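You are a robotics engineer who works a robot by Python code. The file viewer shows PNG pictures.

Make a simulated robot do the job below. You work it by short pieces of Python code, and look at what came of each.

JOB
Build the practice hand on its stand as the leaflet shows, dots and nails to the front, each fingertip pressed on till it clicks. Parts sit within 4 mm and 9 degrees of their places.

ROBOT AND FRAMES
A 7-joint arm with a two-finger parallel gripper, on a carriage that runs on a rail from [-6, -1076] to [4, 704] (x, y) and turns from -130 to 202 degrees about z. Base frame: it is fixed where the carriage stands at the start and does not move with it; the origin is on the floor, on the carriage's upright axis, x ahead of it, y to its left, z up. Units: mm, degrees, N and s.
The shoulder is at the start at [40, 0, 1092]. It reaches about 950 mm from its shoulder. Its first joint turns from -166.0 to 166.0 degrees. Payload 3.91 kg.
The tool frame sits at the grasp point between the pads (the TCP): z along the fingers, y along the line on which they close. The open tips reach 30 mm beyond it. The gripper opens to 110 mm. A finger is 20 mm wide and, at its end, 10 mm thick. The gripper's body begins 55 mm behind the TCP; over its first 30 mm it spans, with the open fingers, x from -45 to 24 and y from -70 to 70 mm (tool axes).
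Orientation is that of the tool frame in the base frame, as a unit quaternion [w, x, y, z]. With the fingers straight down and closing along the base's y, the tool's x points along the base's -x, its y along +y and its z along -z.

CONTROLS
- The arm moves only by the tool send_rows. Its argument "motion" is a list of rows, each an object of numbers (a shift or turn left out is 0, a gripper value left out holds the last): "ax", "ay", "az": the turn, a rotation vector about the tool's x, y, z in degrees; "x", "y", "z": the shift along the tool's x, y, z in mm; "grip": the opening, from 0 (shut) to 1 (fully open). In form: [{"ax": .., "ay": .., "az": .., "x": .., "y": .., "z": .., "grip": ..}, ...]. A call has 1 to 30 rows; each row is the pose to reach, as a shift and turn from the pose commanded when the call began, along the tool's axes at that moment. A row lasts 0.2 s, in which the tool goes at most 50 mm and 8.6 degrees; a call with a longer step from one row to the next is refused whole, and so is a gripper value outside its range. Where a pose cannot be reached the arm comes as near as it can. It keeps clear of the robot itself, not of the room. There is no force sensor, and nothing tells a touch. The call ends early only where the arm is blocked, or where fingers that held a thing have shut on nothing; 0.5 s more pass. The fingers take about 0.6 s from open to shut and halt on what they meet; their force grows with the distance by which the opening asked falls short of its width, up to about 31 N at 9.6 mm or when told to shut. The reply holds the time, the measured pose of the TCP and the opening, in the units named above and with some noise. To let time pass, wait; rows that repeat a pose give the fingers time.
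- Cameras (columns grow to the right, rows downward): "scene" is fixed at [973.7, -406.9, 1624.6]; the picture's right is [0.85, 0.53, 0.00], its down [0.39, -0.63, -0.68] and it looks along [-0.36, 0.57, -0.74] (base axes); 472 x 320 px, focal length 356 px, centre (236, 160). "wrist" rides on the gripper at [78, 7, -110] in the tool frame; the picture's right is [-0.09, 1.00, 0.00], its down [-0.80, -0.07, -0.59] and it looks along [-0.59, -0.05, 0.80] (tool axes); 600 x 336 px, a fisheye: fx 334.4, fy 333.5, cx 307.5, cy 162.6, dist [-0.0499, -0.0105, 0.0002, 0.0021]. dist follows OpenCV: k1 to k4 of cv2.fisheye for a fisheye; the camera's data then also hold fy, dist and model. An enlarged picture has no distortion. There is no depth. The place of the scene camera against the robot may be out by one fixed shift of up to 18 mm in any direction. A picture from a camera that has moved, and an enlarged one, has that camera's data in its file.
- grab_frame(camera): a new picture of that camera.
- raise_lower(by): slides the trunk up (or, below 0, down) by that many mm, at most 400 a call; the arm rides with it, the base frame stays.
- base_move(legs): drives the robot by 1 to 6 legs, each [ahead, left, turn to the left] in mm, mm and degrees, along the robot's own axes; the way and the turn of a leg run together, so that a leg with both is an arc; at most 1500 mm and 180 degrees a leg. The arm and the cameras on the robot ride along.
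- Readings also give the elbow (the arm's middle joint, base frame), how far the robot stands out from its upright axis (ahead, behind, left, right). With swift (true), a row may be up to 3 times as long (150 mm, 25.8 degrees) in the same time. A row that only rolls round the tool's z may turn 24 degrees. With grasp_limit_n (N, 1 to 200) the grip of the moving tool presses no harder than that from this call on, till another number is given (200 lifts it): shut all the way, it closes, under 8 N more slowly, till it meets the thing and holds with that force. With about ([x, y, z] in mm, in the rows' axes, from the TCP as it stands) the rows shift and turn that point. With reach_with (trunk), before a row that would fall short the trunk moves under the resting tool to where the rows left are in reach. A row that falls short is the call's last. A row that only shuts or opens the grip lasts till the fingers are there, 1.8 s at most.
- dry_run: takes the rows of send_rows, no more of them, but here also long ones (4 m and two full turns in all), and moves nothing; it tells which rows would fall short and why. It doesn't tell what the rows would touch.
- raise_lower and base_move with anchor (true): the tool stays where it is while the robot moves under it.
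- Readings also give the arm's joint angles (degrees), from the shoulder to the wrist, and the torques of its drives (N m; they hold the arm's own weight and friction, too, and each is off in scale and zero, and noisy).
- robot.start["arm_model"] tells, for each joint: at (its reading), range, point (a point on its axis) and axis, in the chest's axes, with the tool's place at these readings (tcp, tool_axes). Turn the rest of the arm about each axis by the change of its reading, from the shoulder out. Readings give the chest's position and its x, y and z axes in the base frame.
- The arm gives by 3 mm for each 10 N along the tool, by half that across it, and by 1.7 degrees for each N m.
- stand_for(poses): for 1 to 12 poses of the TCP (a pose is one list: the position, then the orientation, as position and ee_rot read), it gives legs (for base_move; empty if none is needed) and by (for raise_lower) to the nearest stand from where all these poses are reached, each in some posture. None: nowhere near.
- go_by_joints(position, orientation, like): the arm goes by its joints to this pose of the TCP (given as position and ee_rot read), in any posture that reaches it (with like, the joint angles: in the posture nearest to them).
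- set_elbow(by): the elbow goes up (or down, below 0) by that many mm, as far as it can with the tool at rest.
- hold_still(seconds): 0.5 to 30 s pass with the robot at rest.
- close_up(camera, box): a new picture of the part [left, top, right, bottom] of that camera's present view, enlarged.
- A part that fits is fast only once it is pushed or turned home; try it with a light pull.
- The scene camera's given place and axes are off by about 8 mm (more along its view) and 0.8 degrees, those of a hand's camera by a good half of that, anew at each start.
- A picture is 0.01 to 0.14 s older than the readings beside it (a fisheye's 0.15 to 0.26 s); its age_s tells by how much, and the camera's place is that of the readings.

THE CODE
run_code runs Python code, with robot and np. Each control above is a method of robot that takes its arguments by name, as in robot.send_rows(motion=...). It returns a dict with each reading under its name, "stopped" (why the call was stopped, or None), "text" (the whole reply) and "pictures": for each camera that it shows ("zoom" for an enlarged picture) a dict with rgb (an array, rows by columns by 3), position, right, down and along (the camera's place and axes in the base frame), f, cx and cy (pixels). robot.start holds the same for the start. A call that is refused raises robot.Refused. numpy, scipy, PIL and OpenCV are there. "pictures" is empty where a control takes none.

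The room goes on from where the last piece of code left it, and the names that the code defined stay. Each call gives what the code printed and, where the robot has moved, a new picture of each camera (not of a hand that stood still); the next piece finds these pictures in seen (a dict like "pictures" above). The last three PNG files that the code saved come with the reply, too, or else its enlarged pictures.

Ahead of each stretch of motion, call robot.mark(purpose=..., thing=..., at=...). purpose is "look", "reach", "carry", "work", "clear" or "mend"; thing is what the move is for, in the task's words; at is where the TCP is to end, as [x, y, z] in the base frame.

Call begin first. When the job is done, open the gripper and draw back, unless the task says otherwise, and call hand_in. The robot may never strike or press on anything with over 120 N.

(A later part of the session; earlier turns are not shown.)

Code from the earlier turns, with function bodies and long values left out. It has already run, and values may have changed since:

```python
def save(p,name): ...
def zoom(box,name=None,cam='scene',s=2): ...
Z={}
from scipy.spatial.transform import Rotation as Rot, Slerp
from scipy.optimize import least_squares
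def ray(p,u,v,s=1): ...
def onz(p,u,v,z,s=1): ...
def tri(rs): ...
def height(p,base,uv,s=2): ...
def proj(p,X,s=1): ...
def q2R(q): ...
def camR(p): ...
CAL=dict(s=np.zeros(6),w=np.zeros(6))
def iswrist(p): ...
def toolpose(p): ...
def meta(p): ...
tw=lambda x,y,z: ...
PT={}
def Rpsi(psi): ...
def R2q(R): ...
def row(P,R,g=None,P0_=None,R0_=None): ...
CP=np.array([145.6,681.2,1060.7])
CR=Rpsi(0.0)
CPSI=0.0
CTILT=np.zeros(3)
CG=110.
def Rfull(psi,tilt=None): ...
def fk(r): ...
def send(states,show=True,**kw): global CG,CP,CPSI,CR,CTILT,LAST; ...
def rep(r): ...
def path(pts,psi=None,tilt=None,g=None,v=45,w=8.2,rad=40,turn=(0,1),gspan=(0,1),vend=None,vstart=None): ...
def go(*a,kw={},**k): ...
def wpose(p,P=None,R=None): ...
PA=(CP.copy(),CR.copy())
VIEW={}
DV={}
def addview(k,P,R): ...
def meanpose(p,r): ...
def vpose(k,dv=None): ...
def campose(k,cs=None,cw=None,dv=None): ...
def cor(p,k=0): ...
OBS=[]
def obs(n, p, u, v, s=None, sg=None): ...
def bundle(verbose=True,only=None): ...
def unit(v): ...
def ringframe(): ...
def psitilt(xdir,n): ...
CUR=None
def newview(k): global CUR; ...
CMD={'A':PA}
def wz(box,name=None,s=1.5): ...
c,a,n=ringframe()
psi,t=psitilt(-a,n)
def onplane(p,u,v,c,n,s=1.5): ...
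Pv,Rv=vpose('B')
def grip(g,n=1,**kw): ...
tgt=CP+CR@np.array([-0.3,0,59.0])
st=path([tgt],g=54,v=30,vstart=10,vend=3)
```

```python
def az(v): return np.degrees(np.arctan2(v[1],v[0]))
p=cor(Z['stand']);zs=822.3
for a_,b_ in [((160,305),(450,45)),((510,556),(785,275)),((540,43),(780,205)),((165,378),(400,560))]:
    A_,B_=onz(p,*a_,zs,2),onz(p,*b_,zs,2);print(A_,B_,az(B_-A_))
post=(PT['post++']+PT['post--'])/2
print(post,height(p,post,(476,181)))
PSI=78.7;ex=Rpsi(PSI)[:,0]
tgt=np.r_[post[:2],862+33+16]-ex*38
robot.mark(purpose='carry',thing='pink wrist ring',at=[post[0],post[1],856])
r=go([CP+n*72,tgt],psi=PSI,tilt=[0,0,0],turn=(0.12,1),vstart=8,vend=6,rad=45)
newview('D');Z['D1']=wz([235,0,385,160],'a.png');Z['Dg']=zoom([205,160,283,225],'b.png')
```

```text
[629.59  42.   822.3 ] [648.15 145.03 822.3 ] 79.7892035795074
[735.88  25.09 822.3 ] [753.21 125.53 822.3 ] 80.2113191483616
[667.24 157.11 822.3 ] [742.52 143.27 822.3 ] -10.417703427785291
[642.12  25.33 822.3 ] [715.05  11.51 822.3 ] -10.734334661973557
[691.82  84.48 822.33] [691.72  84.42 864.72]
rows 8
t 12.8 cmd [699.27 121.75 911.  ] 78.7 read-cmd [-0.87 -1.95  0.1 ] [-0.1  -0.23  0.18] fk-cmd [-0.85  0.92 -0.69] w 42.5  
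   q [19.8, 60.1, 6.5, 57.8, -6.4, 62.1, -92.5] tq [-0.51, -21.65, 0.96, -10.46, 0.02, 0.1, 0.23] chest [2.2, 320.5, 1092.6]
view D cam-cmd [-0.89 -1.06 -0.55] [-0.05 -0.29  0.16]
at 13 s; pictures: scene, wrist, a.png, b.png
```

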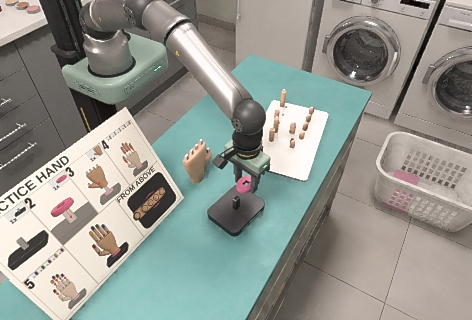

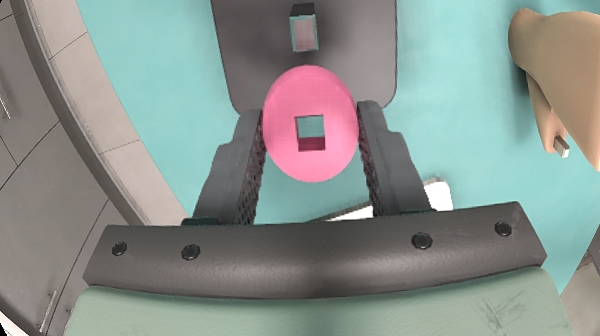

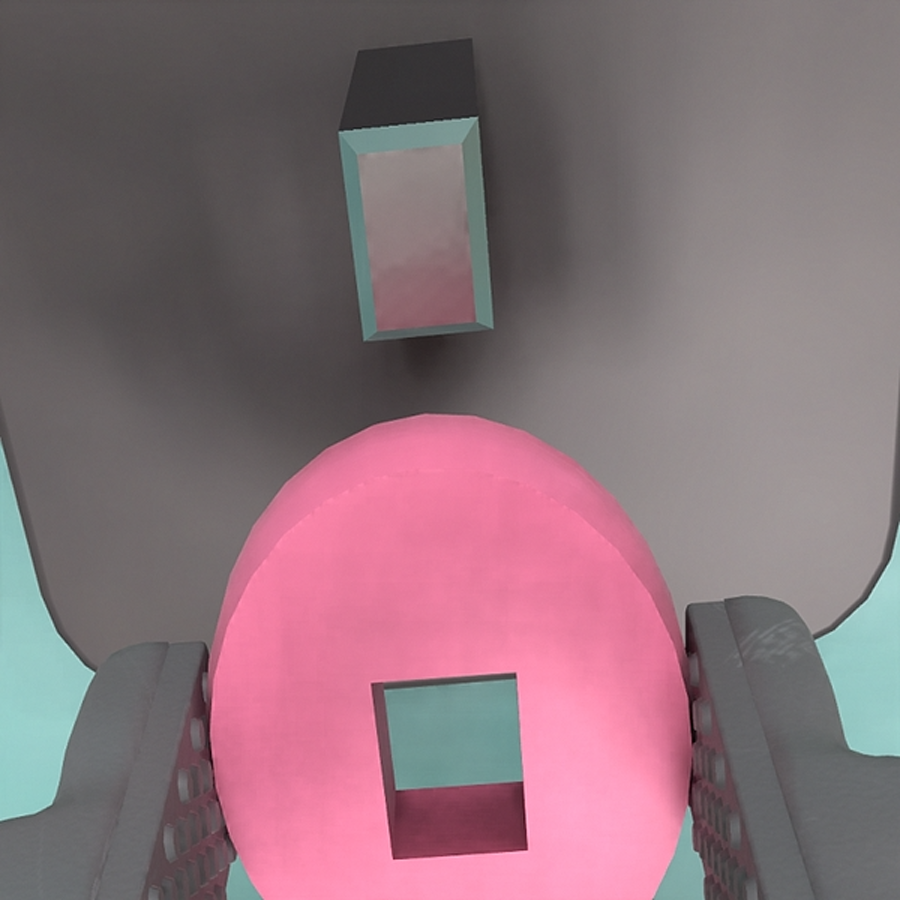

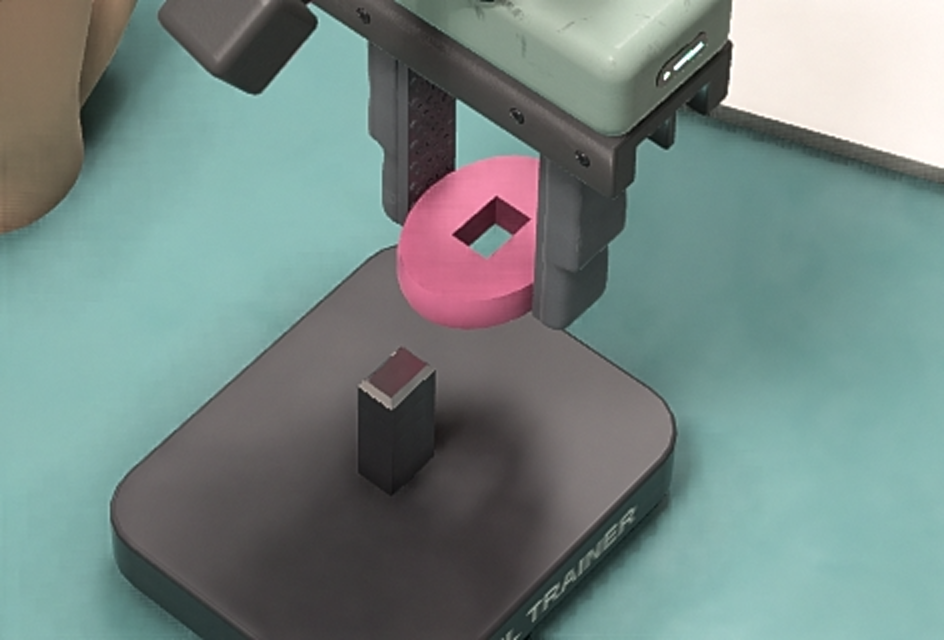

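```python
for n_,a_,b_ in [('rD+-',(488,259),(372,683)),('rD--',(452,235),(517,673)),('rD-+',(496,196),(527,850)),('rD++',(531,219),(393,859))]: obs(n_,Z['Dg'],*a_);obs(n_,Z['D1'],*b_)
for n_,a_,b_ in [('postS+-',(470,222),(339,131)),('postS--',(431,198),(478,117)),('postS++',(521,178),(363,341)),('postT+-',(469,211),(358,153)),('postT--',(439,192),(462,144)),('postT++',(512,172),(377,330)),('postT-+',(483,151),(476,321))]: obs(n_,Z['stand'],*a_);obs(n_,Z['D1'],*b_)
obs('post+-',Z['D1'],358,51);obs('post--',Z['D1'],472,39)
Z['D2']=wz([535,115,590,170],'a.png',s=1);Z['D3']=wz([250,60,372,186],'b.png')
bundle(only=['rD','post'])
Pv,Rv=vpose('D')
for k in PT:
    if k[:2] in('rD','po'): print(k,Rv.T@(PT[k]-Pv))
```

```text
scene [6.27 6.18 3.72 0.5  0.81 0.88] +- [2.39 2.26 1.83 0.12 0.12 0.07]
wrist [-1.14 -1.86  4.85  0.04 -0.21 -0.13] +- [0.36 0.46 0.36 0.16 0.12 0.09] chi2 77.8
 view 0 [ 0.23  0.14 -0.15  0.04  0.01 -0.02]
 view 1 [ 0.12 -0.09  0.02 -0.01 -0.02 -0.02]
 view A [-1.   -0.52  0.04 -0.05  0.06 -0.  ]
 view B [ 0.32 -0.48 -0.21  0.    0.   -0.04]
 view D [ 0.31  0.95  0.3   0.01 -0.01  0.01]
fixed [0.43, 0.25, 0.31, 0.17, 1.24, 1.11, 0.38, 0.98, 0.43, 0.76, 0.42, 1.06, 0.41, 1.4]
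post++ [698.76  91.31 821.66] [0.07, 0.02]
post+- [695.65  73.43 823.6 ] [0.01, 0.0]
post-- [684.    75.93 821.86] [0.06, 0.06, 0.04]
postS++ [698.96  91.23 861.81] [0.09, 0.03]
postS+- [695.47  73.5  862.84] [0.16, 0.05]
postS-- [683.78  75.96 861.3 ] [0.06, 0.02]
postT++ [697.14  89.99 864.2 ] [0.02, 0.01]
postT+- [694.26  75.33 864.18] [0.03, 0.01]
postT-+ [688.31  91.65 864.36] [0.08, 0.03]
postT-- [685.51  77.15 863.53] [0.3, 0.1]
rD++ [706.54 128.47 891.22] [0.08, 0.03]
rD+- [703.1  110.98 890.52] [0.21, 0.07]
rD-+ [694.48 130.82 891.19] [0.02, 0.01]
rD-- [690.87 113.24 890.79] [0.04, 0.01]
post++ [29.3  -5.39 89.45]
post-- [47.24  6.13 89.19]
post+- [47.44 -5.8  87.51]
postS++ [29.34 -5.8  49.3 ]
postS+- [47.41 -5.8  48.27]
postS-- [47.26  6.15 49.75]
postT++ [30.91 -4.26 46.9 ]
postT+- [45.85 -4.27 46.93]
postT-+ [30.98  4.72 46.69]
postT-- [45.76  4.68 47.52]
rD++ [-8.65 -6.19 19.88]
rD+- [ 9.17 -6.19 20.59]
rD-+ [-8.63  6.09 19.85]
rD-- [ 9.31  6.24 20.26]
at 13 s; pictures: a.png, b.png
```

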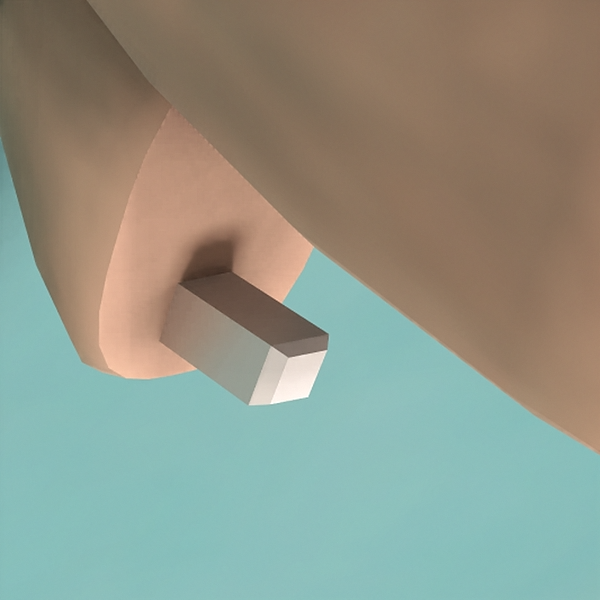

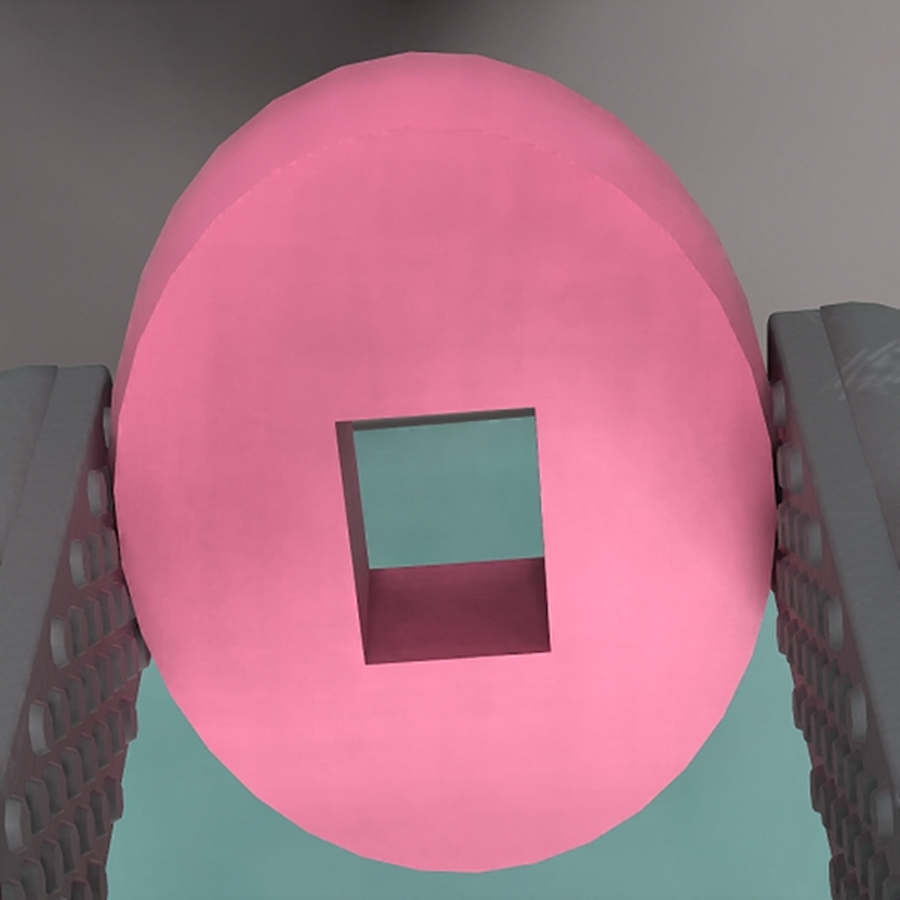

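```python
obs('palm0T',Z['D2'],299,376,1,.3)
tgt=CP+CR@np.array([38.05,0.2,12.0])
r=go([CP+CR@np.array([32,0.2,3]),tgt],v=20,vend=2,vstart=8,rad=8)
newview('E');Z['E1']=wz([235,30,385,190],'a.png');Z['Eg']=zoom([200,170,278,223],'b.png')
```

```text
rows 3
t 13.7 cmd [691.62  84.47 899.  ] 78.7 read-cmd [-0.12 -0.37  0.4 ] [ 0.16 -0.02 -0.06] fk-cmd [ 0.21  0.7  -0.41] w 42.5  
   q [22.9, 62.4, 6.6, 55.1, -6.4, 62.9, -95.6] tq [-0.39, -22.42, 1.03, -10.03, 0.03, -0.13, 0.29] chest [2.1, 320.3, 1092.6]
view E cam-cmd [ 1.18  0.2  -0.91] [ 0.21 -0.04 -0.13]
at 14 s; pictures: scene, wrist, a.png, b.png
```

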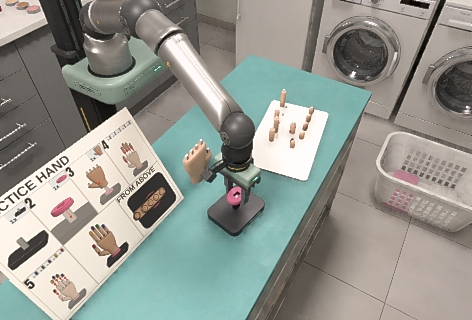

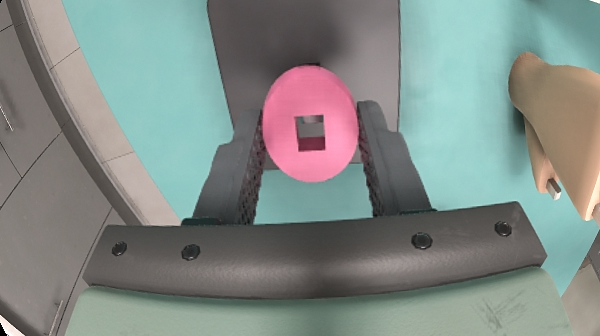

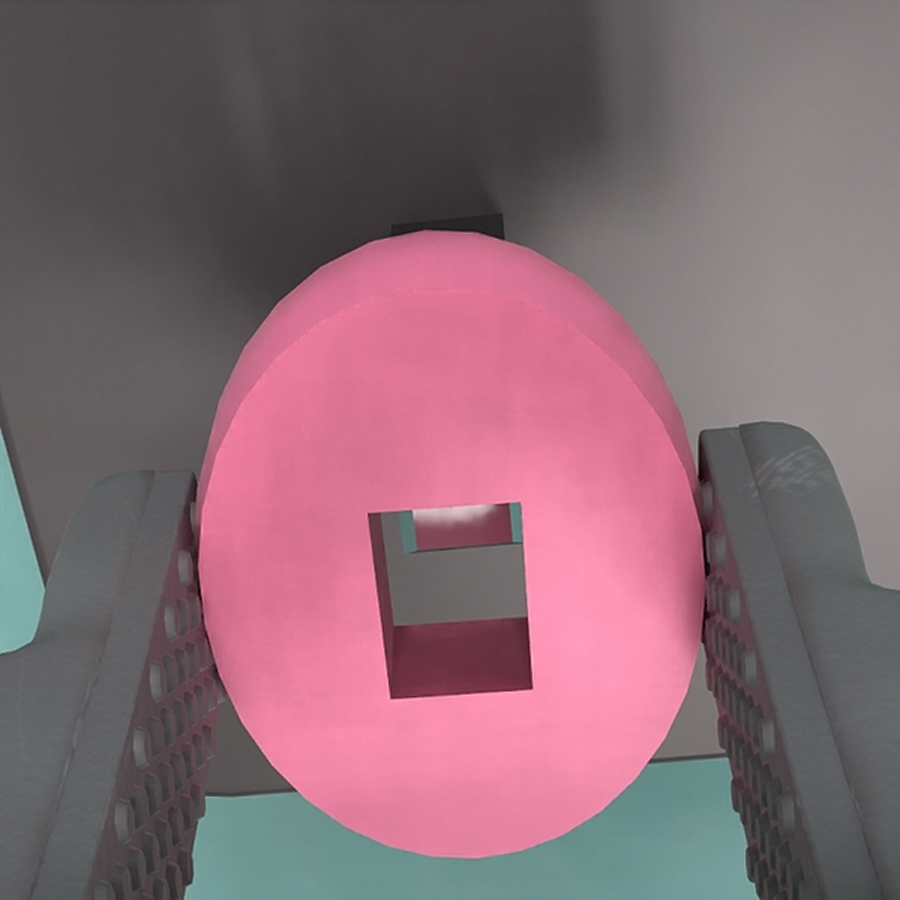

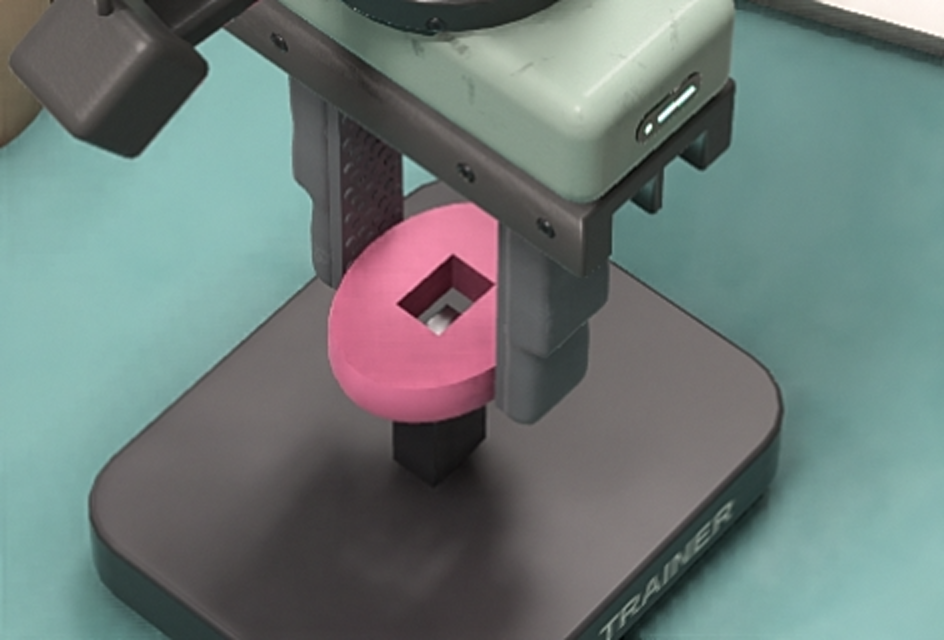

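```python
for n_,a_,b_ in [('rE+-',(439,335),(368,513)),('rE--',(397,304),(521,502)),('rE-+',(453,255),(532,689)),('rE++',(495,284),(390,699))]: obs(n_,Z['Eg'],*a_);obs(n_,Z['E1'],*b_)
obs('postT++',Z['E1'],417,550);obs('postT-+',Z['E1'],512,543);obs('post+-',Z['E1'],392,224);obs('post--',Z['E1'],503,213)
bundle(only=['rE','post','palm'])
Pv,Rv=vpose('E');print(Pv-CP)
print('hole',np.mean([Rv.T@(PT[k]-Pv) for k in PT if k[:2]=='rE'],0),'post',np.mean([Rv.T@(PT[k]-Pv) for k in PT if k[:5]=='postT'],0))
for k in CMD: print(k,vpose(k)[0]-CMD[k][0])
```

```text
scene [3.78 3.66 1.31 0.36 0.92 0.9 ] +- [2.23 2.15 1.74 0.11 0.12 0.07]
wrist [-1.04 -2.72  4.72 -0.27 -0.25 -0.06] +- [0.34 0.45 0.35 0.16 0.11 0.08] chi2 195.8
 view 0 [ 0.11 -0.02 -0.19  0.02  0.02 -0.02]
 view 1 [ 0.11 -0.15  0.01 -0.02 -0.02 -0.02]
 view A [-1.11 -0.51 -0.11 -0.09  0.11 -0.05]
 view B [ 0.38 -0.83 -0.53 -0.04 -0.07 -0.04]
 view D [ 0.09 -0.16  1.07 -0.02  0.12 -0.03]
 view E [ 0.42  1.67 -0.24  0.25 -0.06  0.  ]
fixed [0.31, 0.32, 0.31, 0.19, 1.36, 1.15, 0.36, 1.28, 0.33, 0.8, 0.42, 1.04, 0.57, 1.59]
palm0T [526.32 196.6  865.85] [0.36, 0.15, 0.33, 0.28]
post++ [698.47  90.65 821.74] [0.03, 0.01]
post+- [695.17  72.59 823.13] [0.44, 0.15, 0.27]
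post-- [683.63  75.13 821.79] [0.21, 0.14, 0.1, 0.13]
postS++ [698.64  90.26 862.31] [0.11, 0.04]
postS+- [695.09  72.48 863.41] [0.36, 0.12]
postS-- [683.41  74.96 861.88] [0.12, 0.04]
postT++ [696.8   89.14 863.12] [0.98, 0.29, 0.55]
postT+- [693.89  74.31 864.76] [0.23, 0.08]
postT-+ [688.    90.82 863.29] [1.02, 0.25, 0.57]
postT-- [685.14  76.13 864.13] [0.11, 0.04]
rE++ [699.97  91.85 880.54] [1.0, 0.33]
rE+- [696.36  74.5  879.62] [1.08, 0.35]
rE-+ [688.02  94.26 880.47] [1.12, 0.37]
rE-- [684.33  76.98 879.67] [1.05, 0.34]
[ 0.95  1.58 -0.5 ]
hole [ 1.84  0.07 18.42] post [ 3.97  0.9  34.65]
A [ 0.27 -2.4   0.33]
B [-1.02 -2.06 -0.26]
C [ 0.65  0.79 -0.78]
D [-0.79 -1.66  0.85]
E [ 0.95  1.58 -0.5 ]
at 14 s; pictures: none, as the robot has not moved
```

```python
def intool(p,u,v,z,s=1.5): return onz(cor(p,'tool'),u,v,z,s)
for k,pts in [('C1',[(360,200),(528,188),(542,394),(385,405)]),('D1',[(372,683),(517,673),(527,850),(393,859)]),('D3',[(335,422),(535,408),(551,651),(365,665)]),('E1',[(368,513),(521,502),(532,689),(390,699)])]:
    print(k,[intool(Z[k],*uv,20.1)[:2] for uv in pts],Z[k]['f'],Z[k]['cx'],Z[k]['cy'])
print('postT',intool(Z['E1'],417,550,34.7),intool(Z['E1'],512,543,34.7),'base',intool(Z['E1'],392,224,77),intool(Z['E1'],503,213,77))
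for k,uv in [('stand',(470,322)),('Dg',(391,493)),('Eg',(433,484))]: print(k,onz(cor(Z[k]),*uv,822,2),Z[k]['f'],Z[k]['cx'],Z[k]['cy'])
print([onz(cor(Z['Eg']),*uv,878.5,2) for uv in [(439,335),(397,304),(453,255),(495,284)]])
print([onz(cor(Z['Dg']),*uv,890.9,2) for uv in [(488,259),(452,235),(496,196),(531,219)]])
Z['E2']=wz([275,55,355,155],'a.png');Z['Eg2']=zoom([215,185,255,215],'b.png')
```

```text
C1 [array([ 9.64, -6.15]), array([9.56, 6.2 ]), array([-8.79,  6.21]), array([-8.78, -6.23])] 1279.0 289.5 310.7
D1 [array([ 9.63, -6.1 ]), array([9.52, 6.27]), array([-8.76,  6.1 ]), array([-8.71, -6.21])] 1102.6 290.2 608.2
D3 [array([ 9.63, -6.21]), array([9.53, 6.2 ]), array([-8.74,  6.18]), array([-8.8 , -6.27])] 1515.8 282.6 491.4
E1 [array([ 9.61, -6.14]), array([9.54, 6.29]), array([-8.84,  6.15]), array([-8.84, -6.28])] 1158.8 290.0 502.5
postT [-2.55 -3.49 34.7 ] [-2.57  5.26 34.7 ] base [12.92 -5.22 77.  ] [13.07  6.6  77.  ]
stand [694.75  73.79 822.  ] 2031.2 236.0 -125.7
Dg [694.44  74.02 822.  ] 1750.0 196.6 0.0
Eg [694.48  73.95 822.  ] 2146.2 217.9 -60.4
[array([695.94,  73.96, 878.5 ]), array([683.88,  76.51, 878.5 ]), array([687.53,  94.23, 878.5 ]), array([699.41,  92.02, 878.5 ])]
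[array([702.8 , 110.63, 890.9 ]), array([690.43, 112.87, 890.9 ]), array([693.92, 130.72, 890.9 ]), array([705.98, 128.51, 890.9 ])]
at 14 s; pictures: a.png, b.png
```

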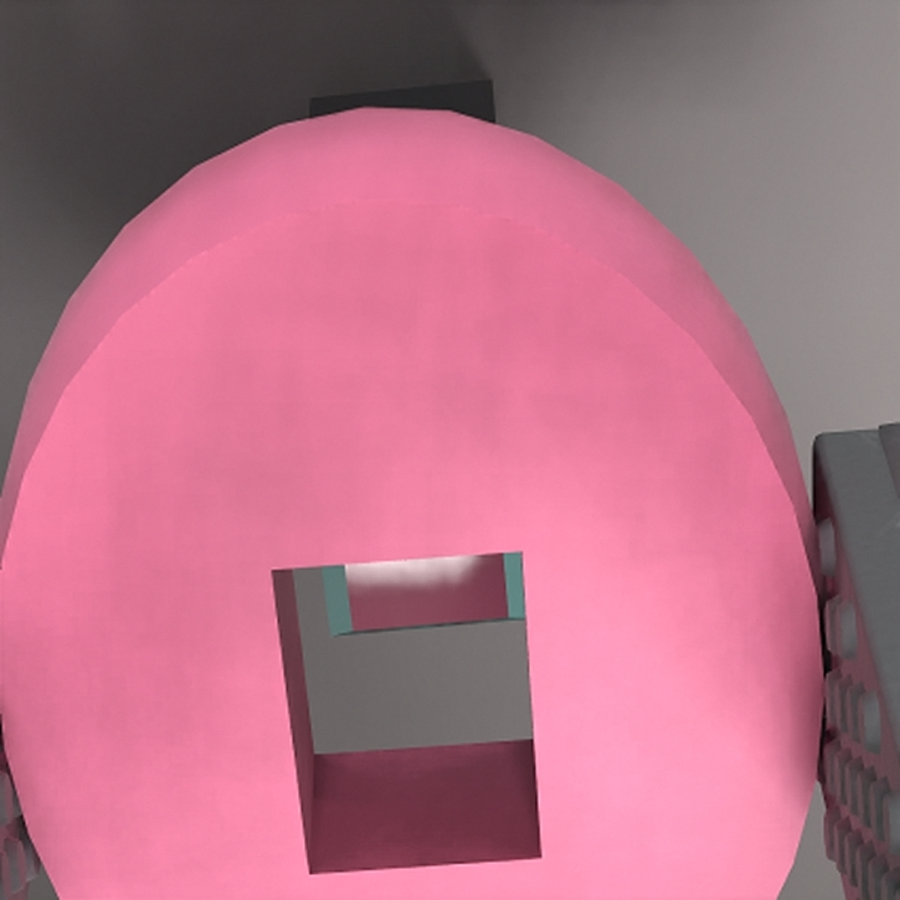

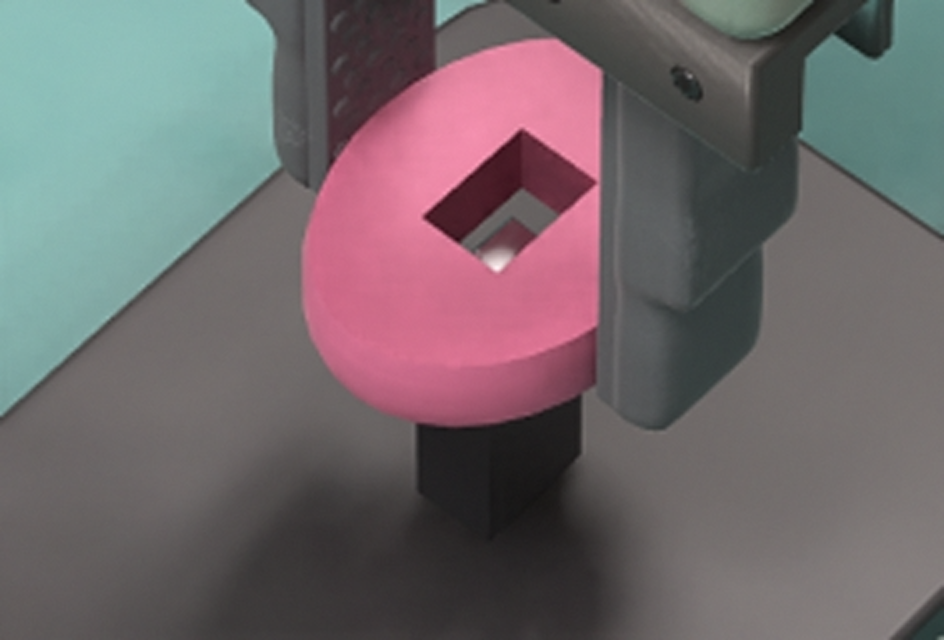

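```python
print('E2 postT',intool(Z['E2'],352,630,34.7),intool(Z['E2'],507,618,34.7),Z['E2']['age_s'],Z['E1']['age_s'],Z['Eg']['age_s'])
r=robot.hold_still(seconds=0.5);LAST=r;rep(r)
newview('F');Z['F1']=wz([275,55,355,155],'a.png');Z['Fg']=zoom([215,185,255,215],'b.png')
```

```text
E2 postT [-2.48 -3.52 34.7 ] [-2.46  5.19 34.7 ] 0.199 0.199 0.018
t 14.2 cmd [691.62  84.47 899.  ] 78.7 read-cmd [-0.12 -0.17  0.5 ] [ 0.16 -0.02 -0.06] fk-cmd [1.28 1.6  0.79] w 42.5  
   q [22.8, 62.3, 6.6, 55.1, -6.4, 62.8, -95.5] tq [-0.1, -22.31, 1.33, -10.08, 0.18, 0.04, 0.22] chest [2.1, 320.4, 1092.6]
view F cam-cmd [ 1.19  0.41 -0.77] [ 0.17 -0.04 -0.14]
at 14 s; pictures: scene, wrist, a.png, b.png
```

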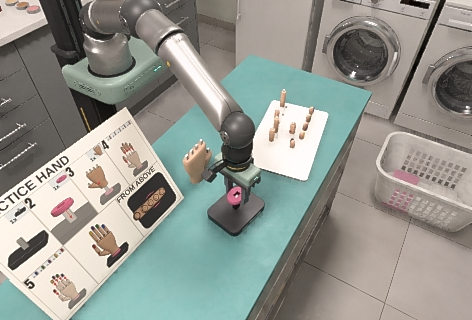

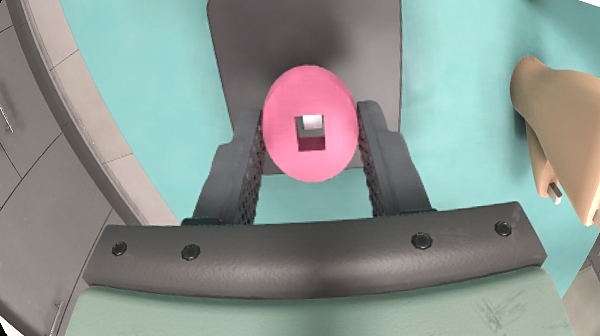

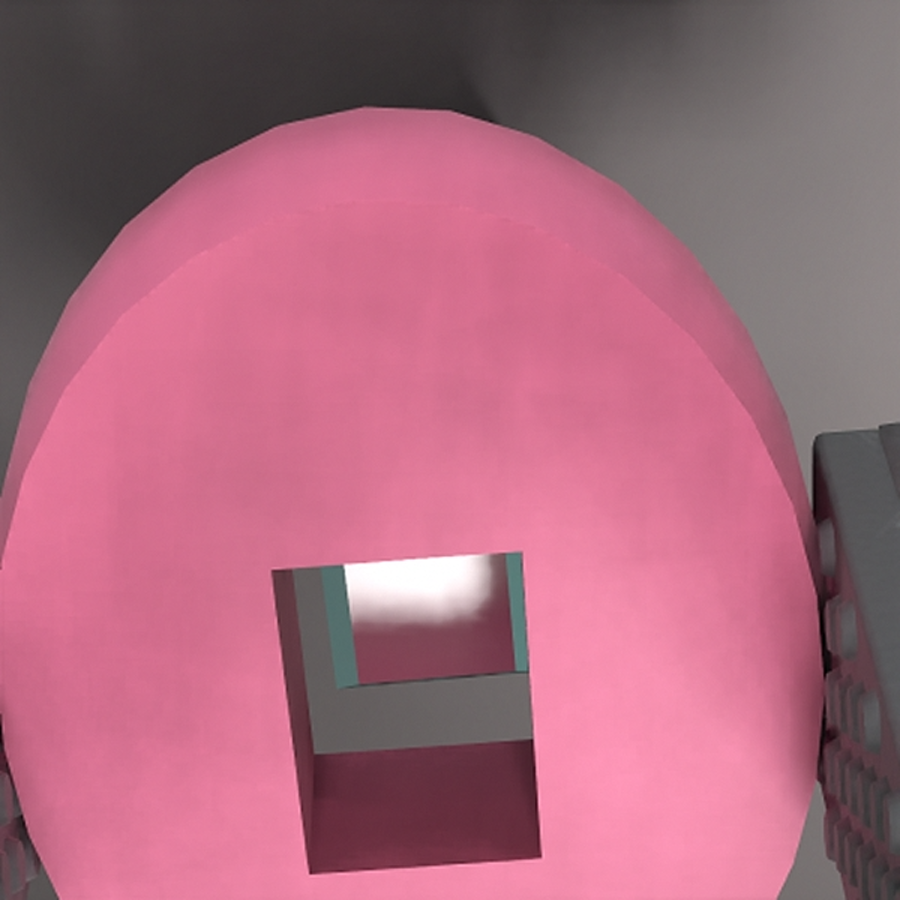

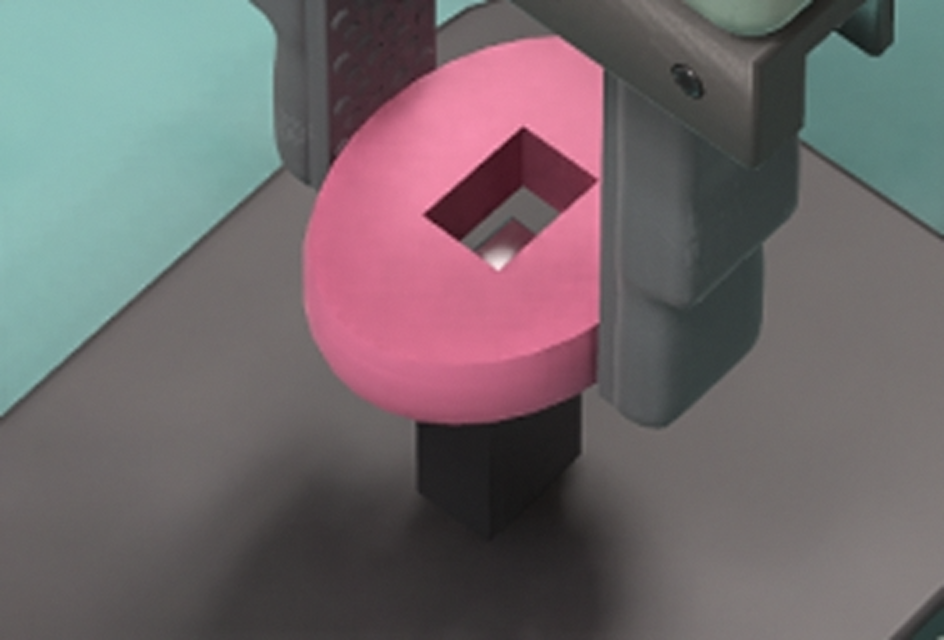

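```python
VS={k:np.array([4,4,4,.8,.8,1.5]) for k in 'ABDE'}
def bundle(verbose=True,only=None):
    from collections import Counter
    from scipy.sparse import lil_matrix
    def key(n): return n if isinstance(n,str) else (n[1] if isinstance(n[1],str) else None)
    c=Counter(key(o[0]) for o in OBS if key(o[0]));names=sorted(n for n in c if c[n]>1)
    use=[o for o in OBS if key(o[0]) is None or key(o[0]) in names]
    vs=[k for k in VIEW if any(o[1]==k or (not isinstance(o[0],str) and o[0][0]==k) for o in use)];nv=len(vs);b=12+6*nv
    def r0(o):
        oo,R=campose(o[1]);d=R@o[2]
        if not isinstance(o[0],str):
            P,R=vpose(o[0][0]);return R.T@(oo-P),R.T@d
        return oo,d
    x0=[CAL['s'],CAL['w']]+[DV[k] for k in vs]+[tri([r0(o) for o in use if key(o[0])==n])[0] for n in names]
    ix={n:i for i,n in enumerate(names)}
    def res(x,raw=False):
        dv={k:x[12+6*i:18+6*i] for i,k in enumerate(vs)}
        cp={k:campose(k,x[:6],x[6:12],dv.get(k)) for k in [None]+vs};vp={k:vpose(k,dv[k]) for k in vs}
        out=[]
        for n,k,dc,sg in use:
            kk=key(n);X=x[b+3*ix[kk]:b+3+3*ix[kk]] if kk else np.array(n[1])
            if not isinstance(n,str): X=vp[n[0]][0]+vp[n[0]][1]@X
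            oo,R=cp[k];d=R@dc;e=(X-oo)-d*np.dot(X-oo,d);out.append(e if raw else e/sg)
        if raw: return out
        return np.concatenate(out+[x[:3]/14,x[3:6]/0.6,x[6:9]/3.5,x[9:12]/0.35]+[dv[k]/VS.get(k,np.array([.6,.6,.5,.12,.12,.12])) for k in vs])
    sol=least_squares(res,np.concatenate(x0),method='lm',xtol=1e-6,ftol=1e-5);x=sol.x
    CAL['s']=x[:6];CAL['w']=x[6:12];sd=np.sqrt(np.diag(np.linalg.inv(sol.jac.T@sol.jac)))
    for i,k in enumerate(vs): DV[k]=x[12+6*i:18+6*i]
    for n,i in ix.items(): PT[n]=x[b+3*i:b+3+3*i]
    if verbose:
        print('scene',x[:6],'+-',sd[:6]);print('wrist',x[6:12],'+-',sd[6:12],'chi2',round(2*sol.cost,1))
        for k in vs[-10:]: print(' view',k,DV[k],'true-cmd',vpose(k)[0]-CMD[k][0] if k in CMD else '')
        rr=res(x,True)
        print('fixed',[round(float(np.linalg.norm(e)),2) for e,o in zip(rr,use) if key(o[0]) is None])
        for n,i in ix.items():
            if only is None or any(n.startswith(a) for a in only): print(n,PT[n],[round(float(np.linalg.norm(e)),2) for e,o in zip(rr,use) if key(o[0])==n])
for k in 'ABD': addview(k+'s',*VIEW[k]);CMD[k+'s']=CMD[k]
new=[]
for n_,k,dc,sg in OBS:
    if isinstance(n_,str) and n_[:2]=='rD': n_=('Ds' if k is None else 'D','held'+n_[2:])
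    elif isinstance(n_,str) and n_[:2]=='rE': n_=('F' if k is None else 'E','held'+n_[2:])
    elif not isinstance(n_,str) and k is None and n_[0] in 'AB': n_=(n_[0]+'s',n_[1])
    new.append((n_,k,dc,sg))
OBS=new
obs('postT++',Z['F1'],358,684);obs('postT-+',Z['F1'],516,672)
bundle(only=['held','post','palm','t','f'])
Pv,Rv=vpose('F')
print('hole',np.mean([PT[k] for k in PT if k[:4]=='held'],0),'post',np.mean([Rv.T@(PT[k]-Pv) for k in PT if k[:5]=='postT'],0))
for z in (34,35,36): print(intool(Z['F1'],358,684,z),intool(Z['F1'],516,672,z))
```

```text
scene [5.85 5.89 4.02 0.49 0.8  0.92] +- [3.02 3.59 2.61 0.19 0.16 0.08]
wrist [-1.57 -2.33  4.94 -0.15 -0.07 -0.11] +- [0.62 0.7  0.38 0.26 0.21 0.12] chi2 64.9
 view 0 [ 0.1   0.07 -0.11  0.01  0.03 -0.02] true-cmd 
 view 1 [ 0.05 -0.12 -0.01 -0.02 -0.01 -0.02] true-cmd 
 view A [-2.   -1.74  0.07 -0.09 -0.03 -0.06] true-cmd [-0.62 -3.63  0.51]
 view B [-0.1  -0.84 -1.97  0.42  0.3  -0.18] true-cmd [-1.49 -2.07 -1.7 ]
 view D [-0.06  0.1   1.17  0.16  0.1  -0.11] true-cmd [-0.93 -1.4   0.95]
 view E [ 0.16  1.79  2.95 -0.04  0.05  0.38] true-cmd [0.69 1.71 2.7 ]
 view F [-0.04 -0.16 -0.1  -0.01  0.   -0.  ] true-cmd [ 0.49 -0.04 -0.23]
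 view As [-0.36 -0.07  0.09  0.    0.01  0.01] true-cmd [ 1.02 -1.96  0.53]
 view Bs [ 0.13 -0.32 -0.16 -0.   -0.01 -0.  ] true-cmd [-1.27 -1.55  0.11]
 view Ds [ 0.16  0.6   0.26  0.01 -0.    0.01] true-cmd [-0.72 -0.9   0.03]
fixed [0.49, 0.18, 0.36, 0.16, 1.23, 1.11, 0.4, 0.39, 0.47, 0.71, 0.41, 0.98, 0.97, 0.88]
fb [614.2  489.11 849.09] [0.05, 0.02]
fg [640.07 427.74 870.59] [0.28, 0.09]
fp [600.4  561.67 879.99] [0.0, 0.0]
fr [691.54 450.47 854.18] [0.48, 0.16]
held++ [-8.19 -6.2  19.08] [0.06, 0.08, 0.05, 0.05]
held+- [ 9.72 -6.17 19.6 ] [0.23, 0.04, 0.1, 0.03]
held-+ [-8.24  6.06 19.19] [0.08, 0.03, 0.12, 0.06]
held-- [ 9.77  6.17 19.43] [0.04, 0.01, 0.06, 0.02]
palm0T [526.3  196.73 866.23] [0.2, 0.19, 0.14, 0.01]
post++ [698.21  90.95 821.78] [0.05, 0.02]
post+- [695.08  73.18 823.53] [0.05, 0.04, 0.05]
post-- [683.43  75.72 821.97] [0.1, 0.03, 0.05, 0.06]
postS++ [698.55  90.75 862.18] [0.1, 0.03]
postS+- [695.03  72.98 863.23] [0.19, 0.06]
postS-- [683.33  75.47 861.66] [0.03, 0.01]
postT++ [696.71  89.51 864.59] [0.03, 0.03, 0.03, 0.02]
postT+- [693.83  74.81 864.58] [0.06, 0.02]
postT-+ [687.91  91.17 864.73] [0.07, 0.04, 0.03, 0.01]
postT-- [685.07  76.64 863.91] [0.27, 0.09]
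tb [719.36 389.5  833.19] [0.31, 0.06, 0.06]
tg [714.07 532.39 834.  ] [0.05, 0.02]
tp [706.77 577.38 834.2 ] [0.08, 0.03]
tr [721.62 487.3  833.79] [0.07, 0.02]
traypeg2 [625.87 518.01 816.94] [0.23, 0.08]
ty [728.87 441.94 833.75] [0.47, 0.15]
hole [ 0.77 -0.04 19.33] post [ 1.71  0.93 34.31]
[-5.68 -3.5  34.  ] [-5.66  5.45 34.  ]
[-6.28 -3.56 35.  ] [-6.25  5.45 35.  ]
[-6.88 -3.63 36.  ] [-6.85  5.45 36.  ]
at 14 s; pictures: none, as the robot has not moved
```

```python
def settle(k=None):
    global LAST
    LAST=robot.hold_still(seconds=0.5);rep(LAST)
    if k: newview(k)
def tsteps(ds,g=None,psi=None,**kw):
    return send([(CP+CR@np.array(d,float),CPSI if psi is None else psi,CTILT,CG if g is None else g) for d in ds],**kw)
robot.mark(purpose='carry',thing='pink wrist ring',at=list(CP+CR@np.array([0.95,0.95,46])))
r=tsteps([[0.95,0.95,z] for z in (1,3,5.5,9,15,23,31,38,43,46)])
settle('G');Z['G1']=wz([235,55,385,205],'a.png');Z['Gg']=zoom([196,182,276,238],'b.png')
```

```text
t 16.3 cmd [690.5   83.73 853.  ] 78.7 read-cmd [-1.    0.47  2.3 ] [ 0.07 -0.09 -0.06] fk-cmd [1.27 1.12 0.97] w 42.5  
   q [22.9, 66.1, 6.5, 55.1, -6.7, 59.0, -95.4] tq [-0.76, -19.85, 1.11, -8.41, -0.03, -0.1, 0.26] chest [1.8, 320.5, 1092.7]
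t 16.8 cmd [690.5   83.73 853.  ] 78.7 read-cmd [-1.    0.47  2.3 ] [ 0.07 -0.09 -0.06] fk-cmd [1.27 1.12 0.97] w 42.5  
   q [22.9, 66.1, 6.5, 55.1, -6.7, 59.0, -95.4] tq [0.02, -20.36, 1.36, -8.35, 0.15, -0.14, 0.25] chest [1.8, 320.5, 1092.6]
view G cam-cmd [-0.19  0.55  0.55] [ 0.16 -0.09 -0.15]
at 17 s; pictures: scene, wrist, a.png, b.png
```

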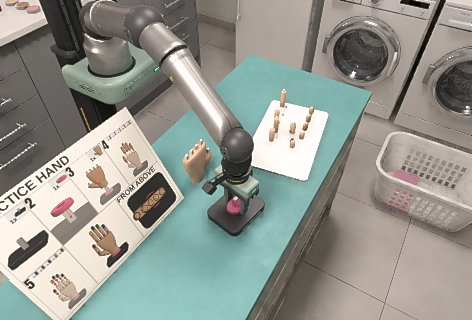

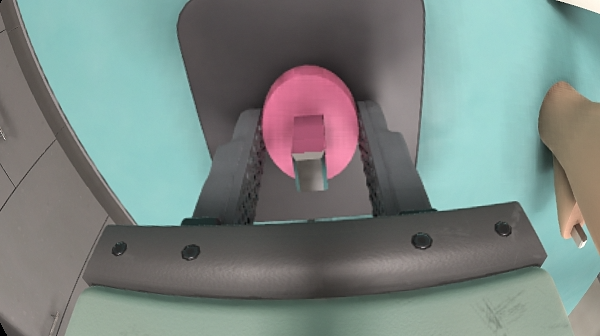

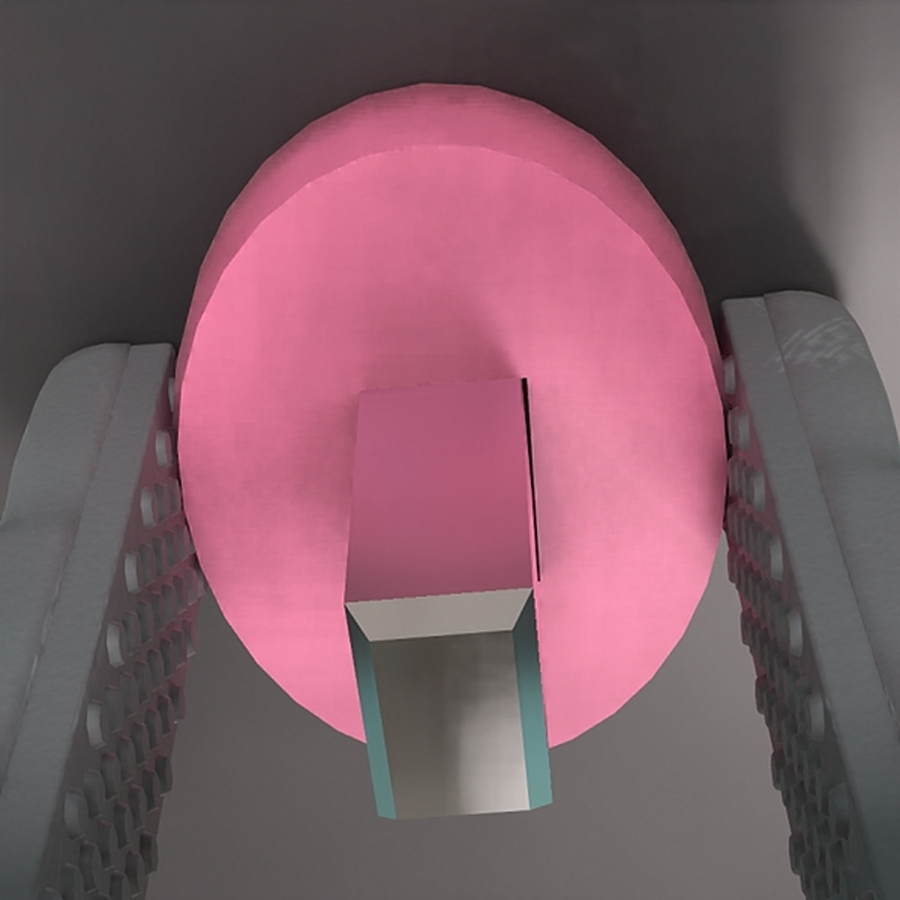

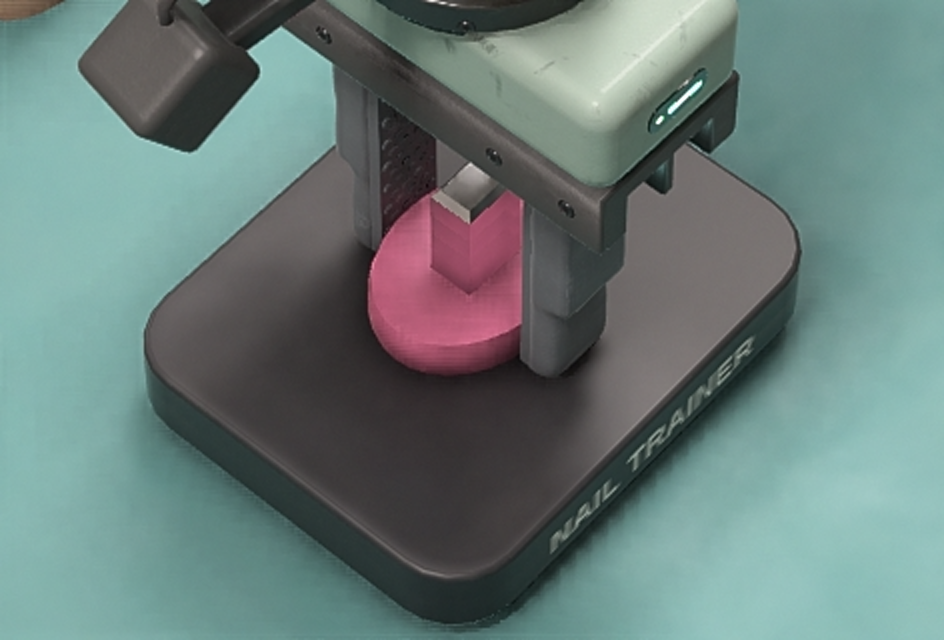

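```python
p=cor(Z['palm'])
for z in (900,905,910):
    q=np.array([onz(p,*uv,z,2) for uv in [(438,82),(381,141),(323,202),(263,265)]]);d=unit(q[0]-q[3]);print(q,az(d),np.cross(d[:2],PT['palm0T'][:2]-q[0,:2]))
print([onz(p,*uv,799,2) for uv in [(310,585),(330,604),(360,612),(400,607),(440,586),(470,550)]])
Z['G2']=wz([525,70,600,190],'a.png');Z['G3']=wz([555,210,600,255],'b.png',s=1)
```

```text
[[508.83 189.38 900.  ]
 [508.65 165.66 900.  ]
 [508.67 141.9  900.  ]
 [508.67 118.02 900.  ]] 89.87123090210724 -17.453270286348722
[[512.11 185.24 905.  ]
 [511.93 161.68 905.  ]
 [511.95 138.09 905.  ]
 [511.95 114.38 905.  ]] 89.87123090210738 -14.164521279623713
[[515.38 181.1  910.  ]
 [515.21 157.7  910.  ]
 [515.23 134.28 910.  ]
 [515.23 110.73 910.  ]] 89.87123090210726 -10.87577227289848
[array([517.22, 108.46, 799.  ]), array([525.  , 106.02, 799.  ]), array([532.83, 107.7 , 799.  ]), array([540.38, 114.01, 799.  ]), array([545.06, 124.55, 799.  ]), array([544.91, 137.94, 799.  ])]
at 17 s; pictures: a.png, b.png
```

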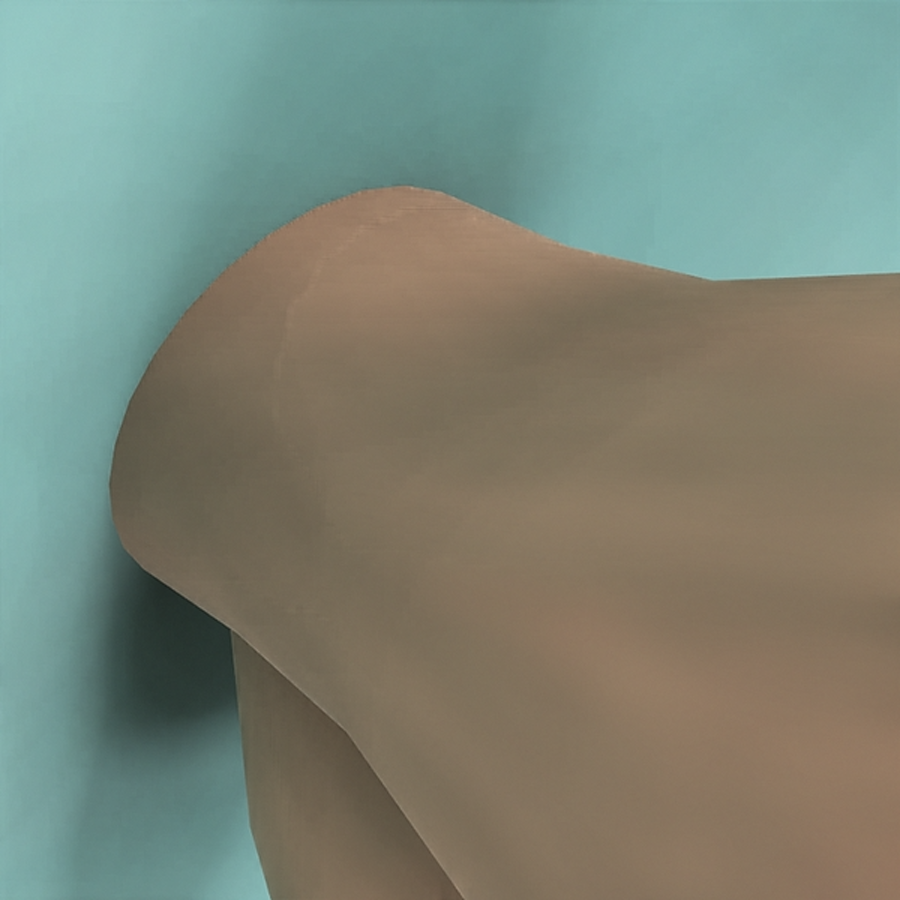

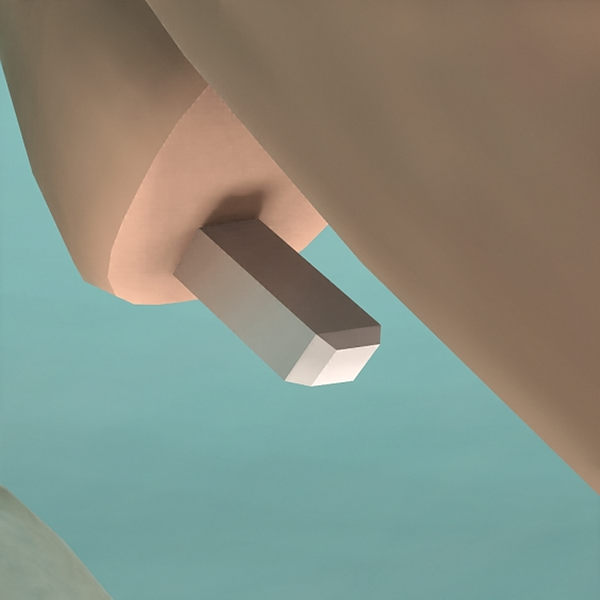

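```python
obs('palm0T',Z['G3'],345,365,1,.3)
for n_,b_ in [('postT+-',(369,641)),('postT--',(512,630)),('postT-+',(529,810)),('postT++',(395,819)),('postS+-',(345,604)),('postS--',(532,588))]: obs(n_,Z['G1'],*b_)
robot.mark(purpose='clear',thing='pink wrist ring',at=list(CP+[0,0,50]))
r=grip(58)
robot.mark(purpose='reach',thing='palm',at=[526.2,133,905])
r=go([CP+[0,0,125],[526.2,133,972]],psi=89.9,turn=(.25,1),rad=65,vstart=8,vend=8)
settle('H');Z['H1']=wz([225,10,395,215],'a.png');Z['Hg']=zoom([150,100,228,190],'b.png')
```

```text
t 17.4 cmd [690.5   83.73 853.  ] 78.7 read-cmd [-0.9   0.37  2.1 ] [ 0.    0.   -0.15] fk-cmd [0.94 1.25 0.91] w 57.4  
   q [22.8, 66.1, 6.4, 55.1, -6.8, 59.1, -95.4] tq [-0.41, -19.94, 0.96, -8.25, 0.1, 0.0, 0.22] chest [1.9, 320.5, 1092.6]
rows 9
t 20.2 cmd [526.2 133.  972. ] 89.9 read-cmd [ 0.8 -3.1 -1.2] [ 0.    0.   -0.06] fk-cmd [ 1.18 -1.01  0.06] w 57.4  
   q [27.8, 31.9, 8.6, 101.5, -6.1, 47.0, -106.3] tq [0.16, -15.44, 1.36, -9.09, 0.17, 0.06, 0.17] chest [0.8, 319.7, 1090.9]
t 20.7 cmd [526.2 133.  972. ] 89.9 read-cmd [ 0.7 -3.1 -1.2] [ 0.    0.   -0.06] fk-cmd [ 1.18 -1.01  0.06] w 57.4  
   q [27.8, 31.9, 8.6, 101.5, -6.1, 47.0, -106.3] tq [-0.11, -15.89, 1.41, -8.6, 0.17, -0.01, 0.23] chest [0.8, 319.7, 1090.9]
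view H cam-cmd [-0.19 -1.1  -0.41] [ 0.06 -0.02 -0.03]
at 21 s; pictures: scene, wrist, a.png, b.png
```

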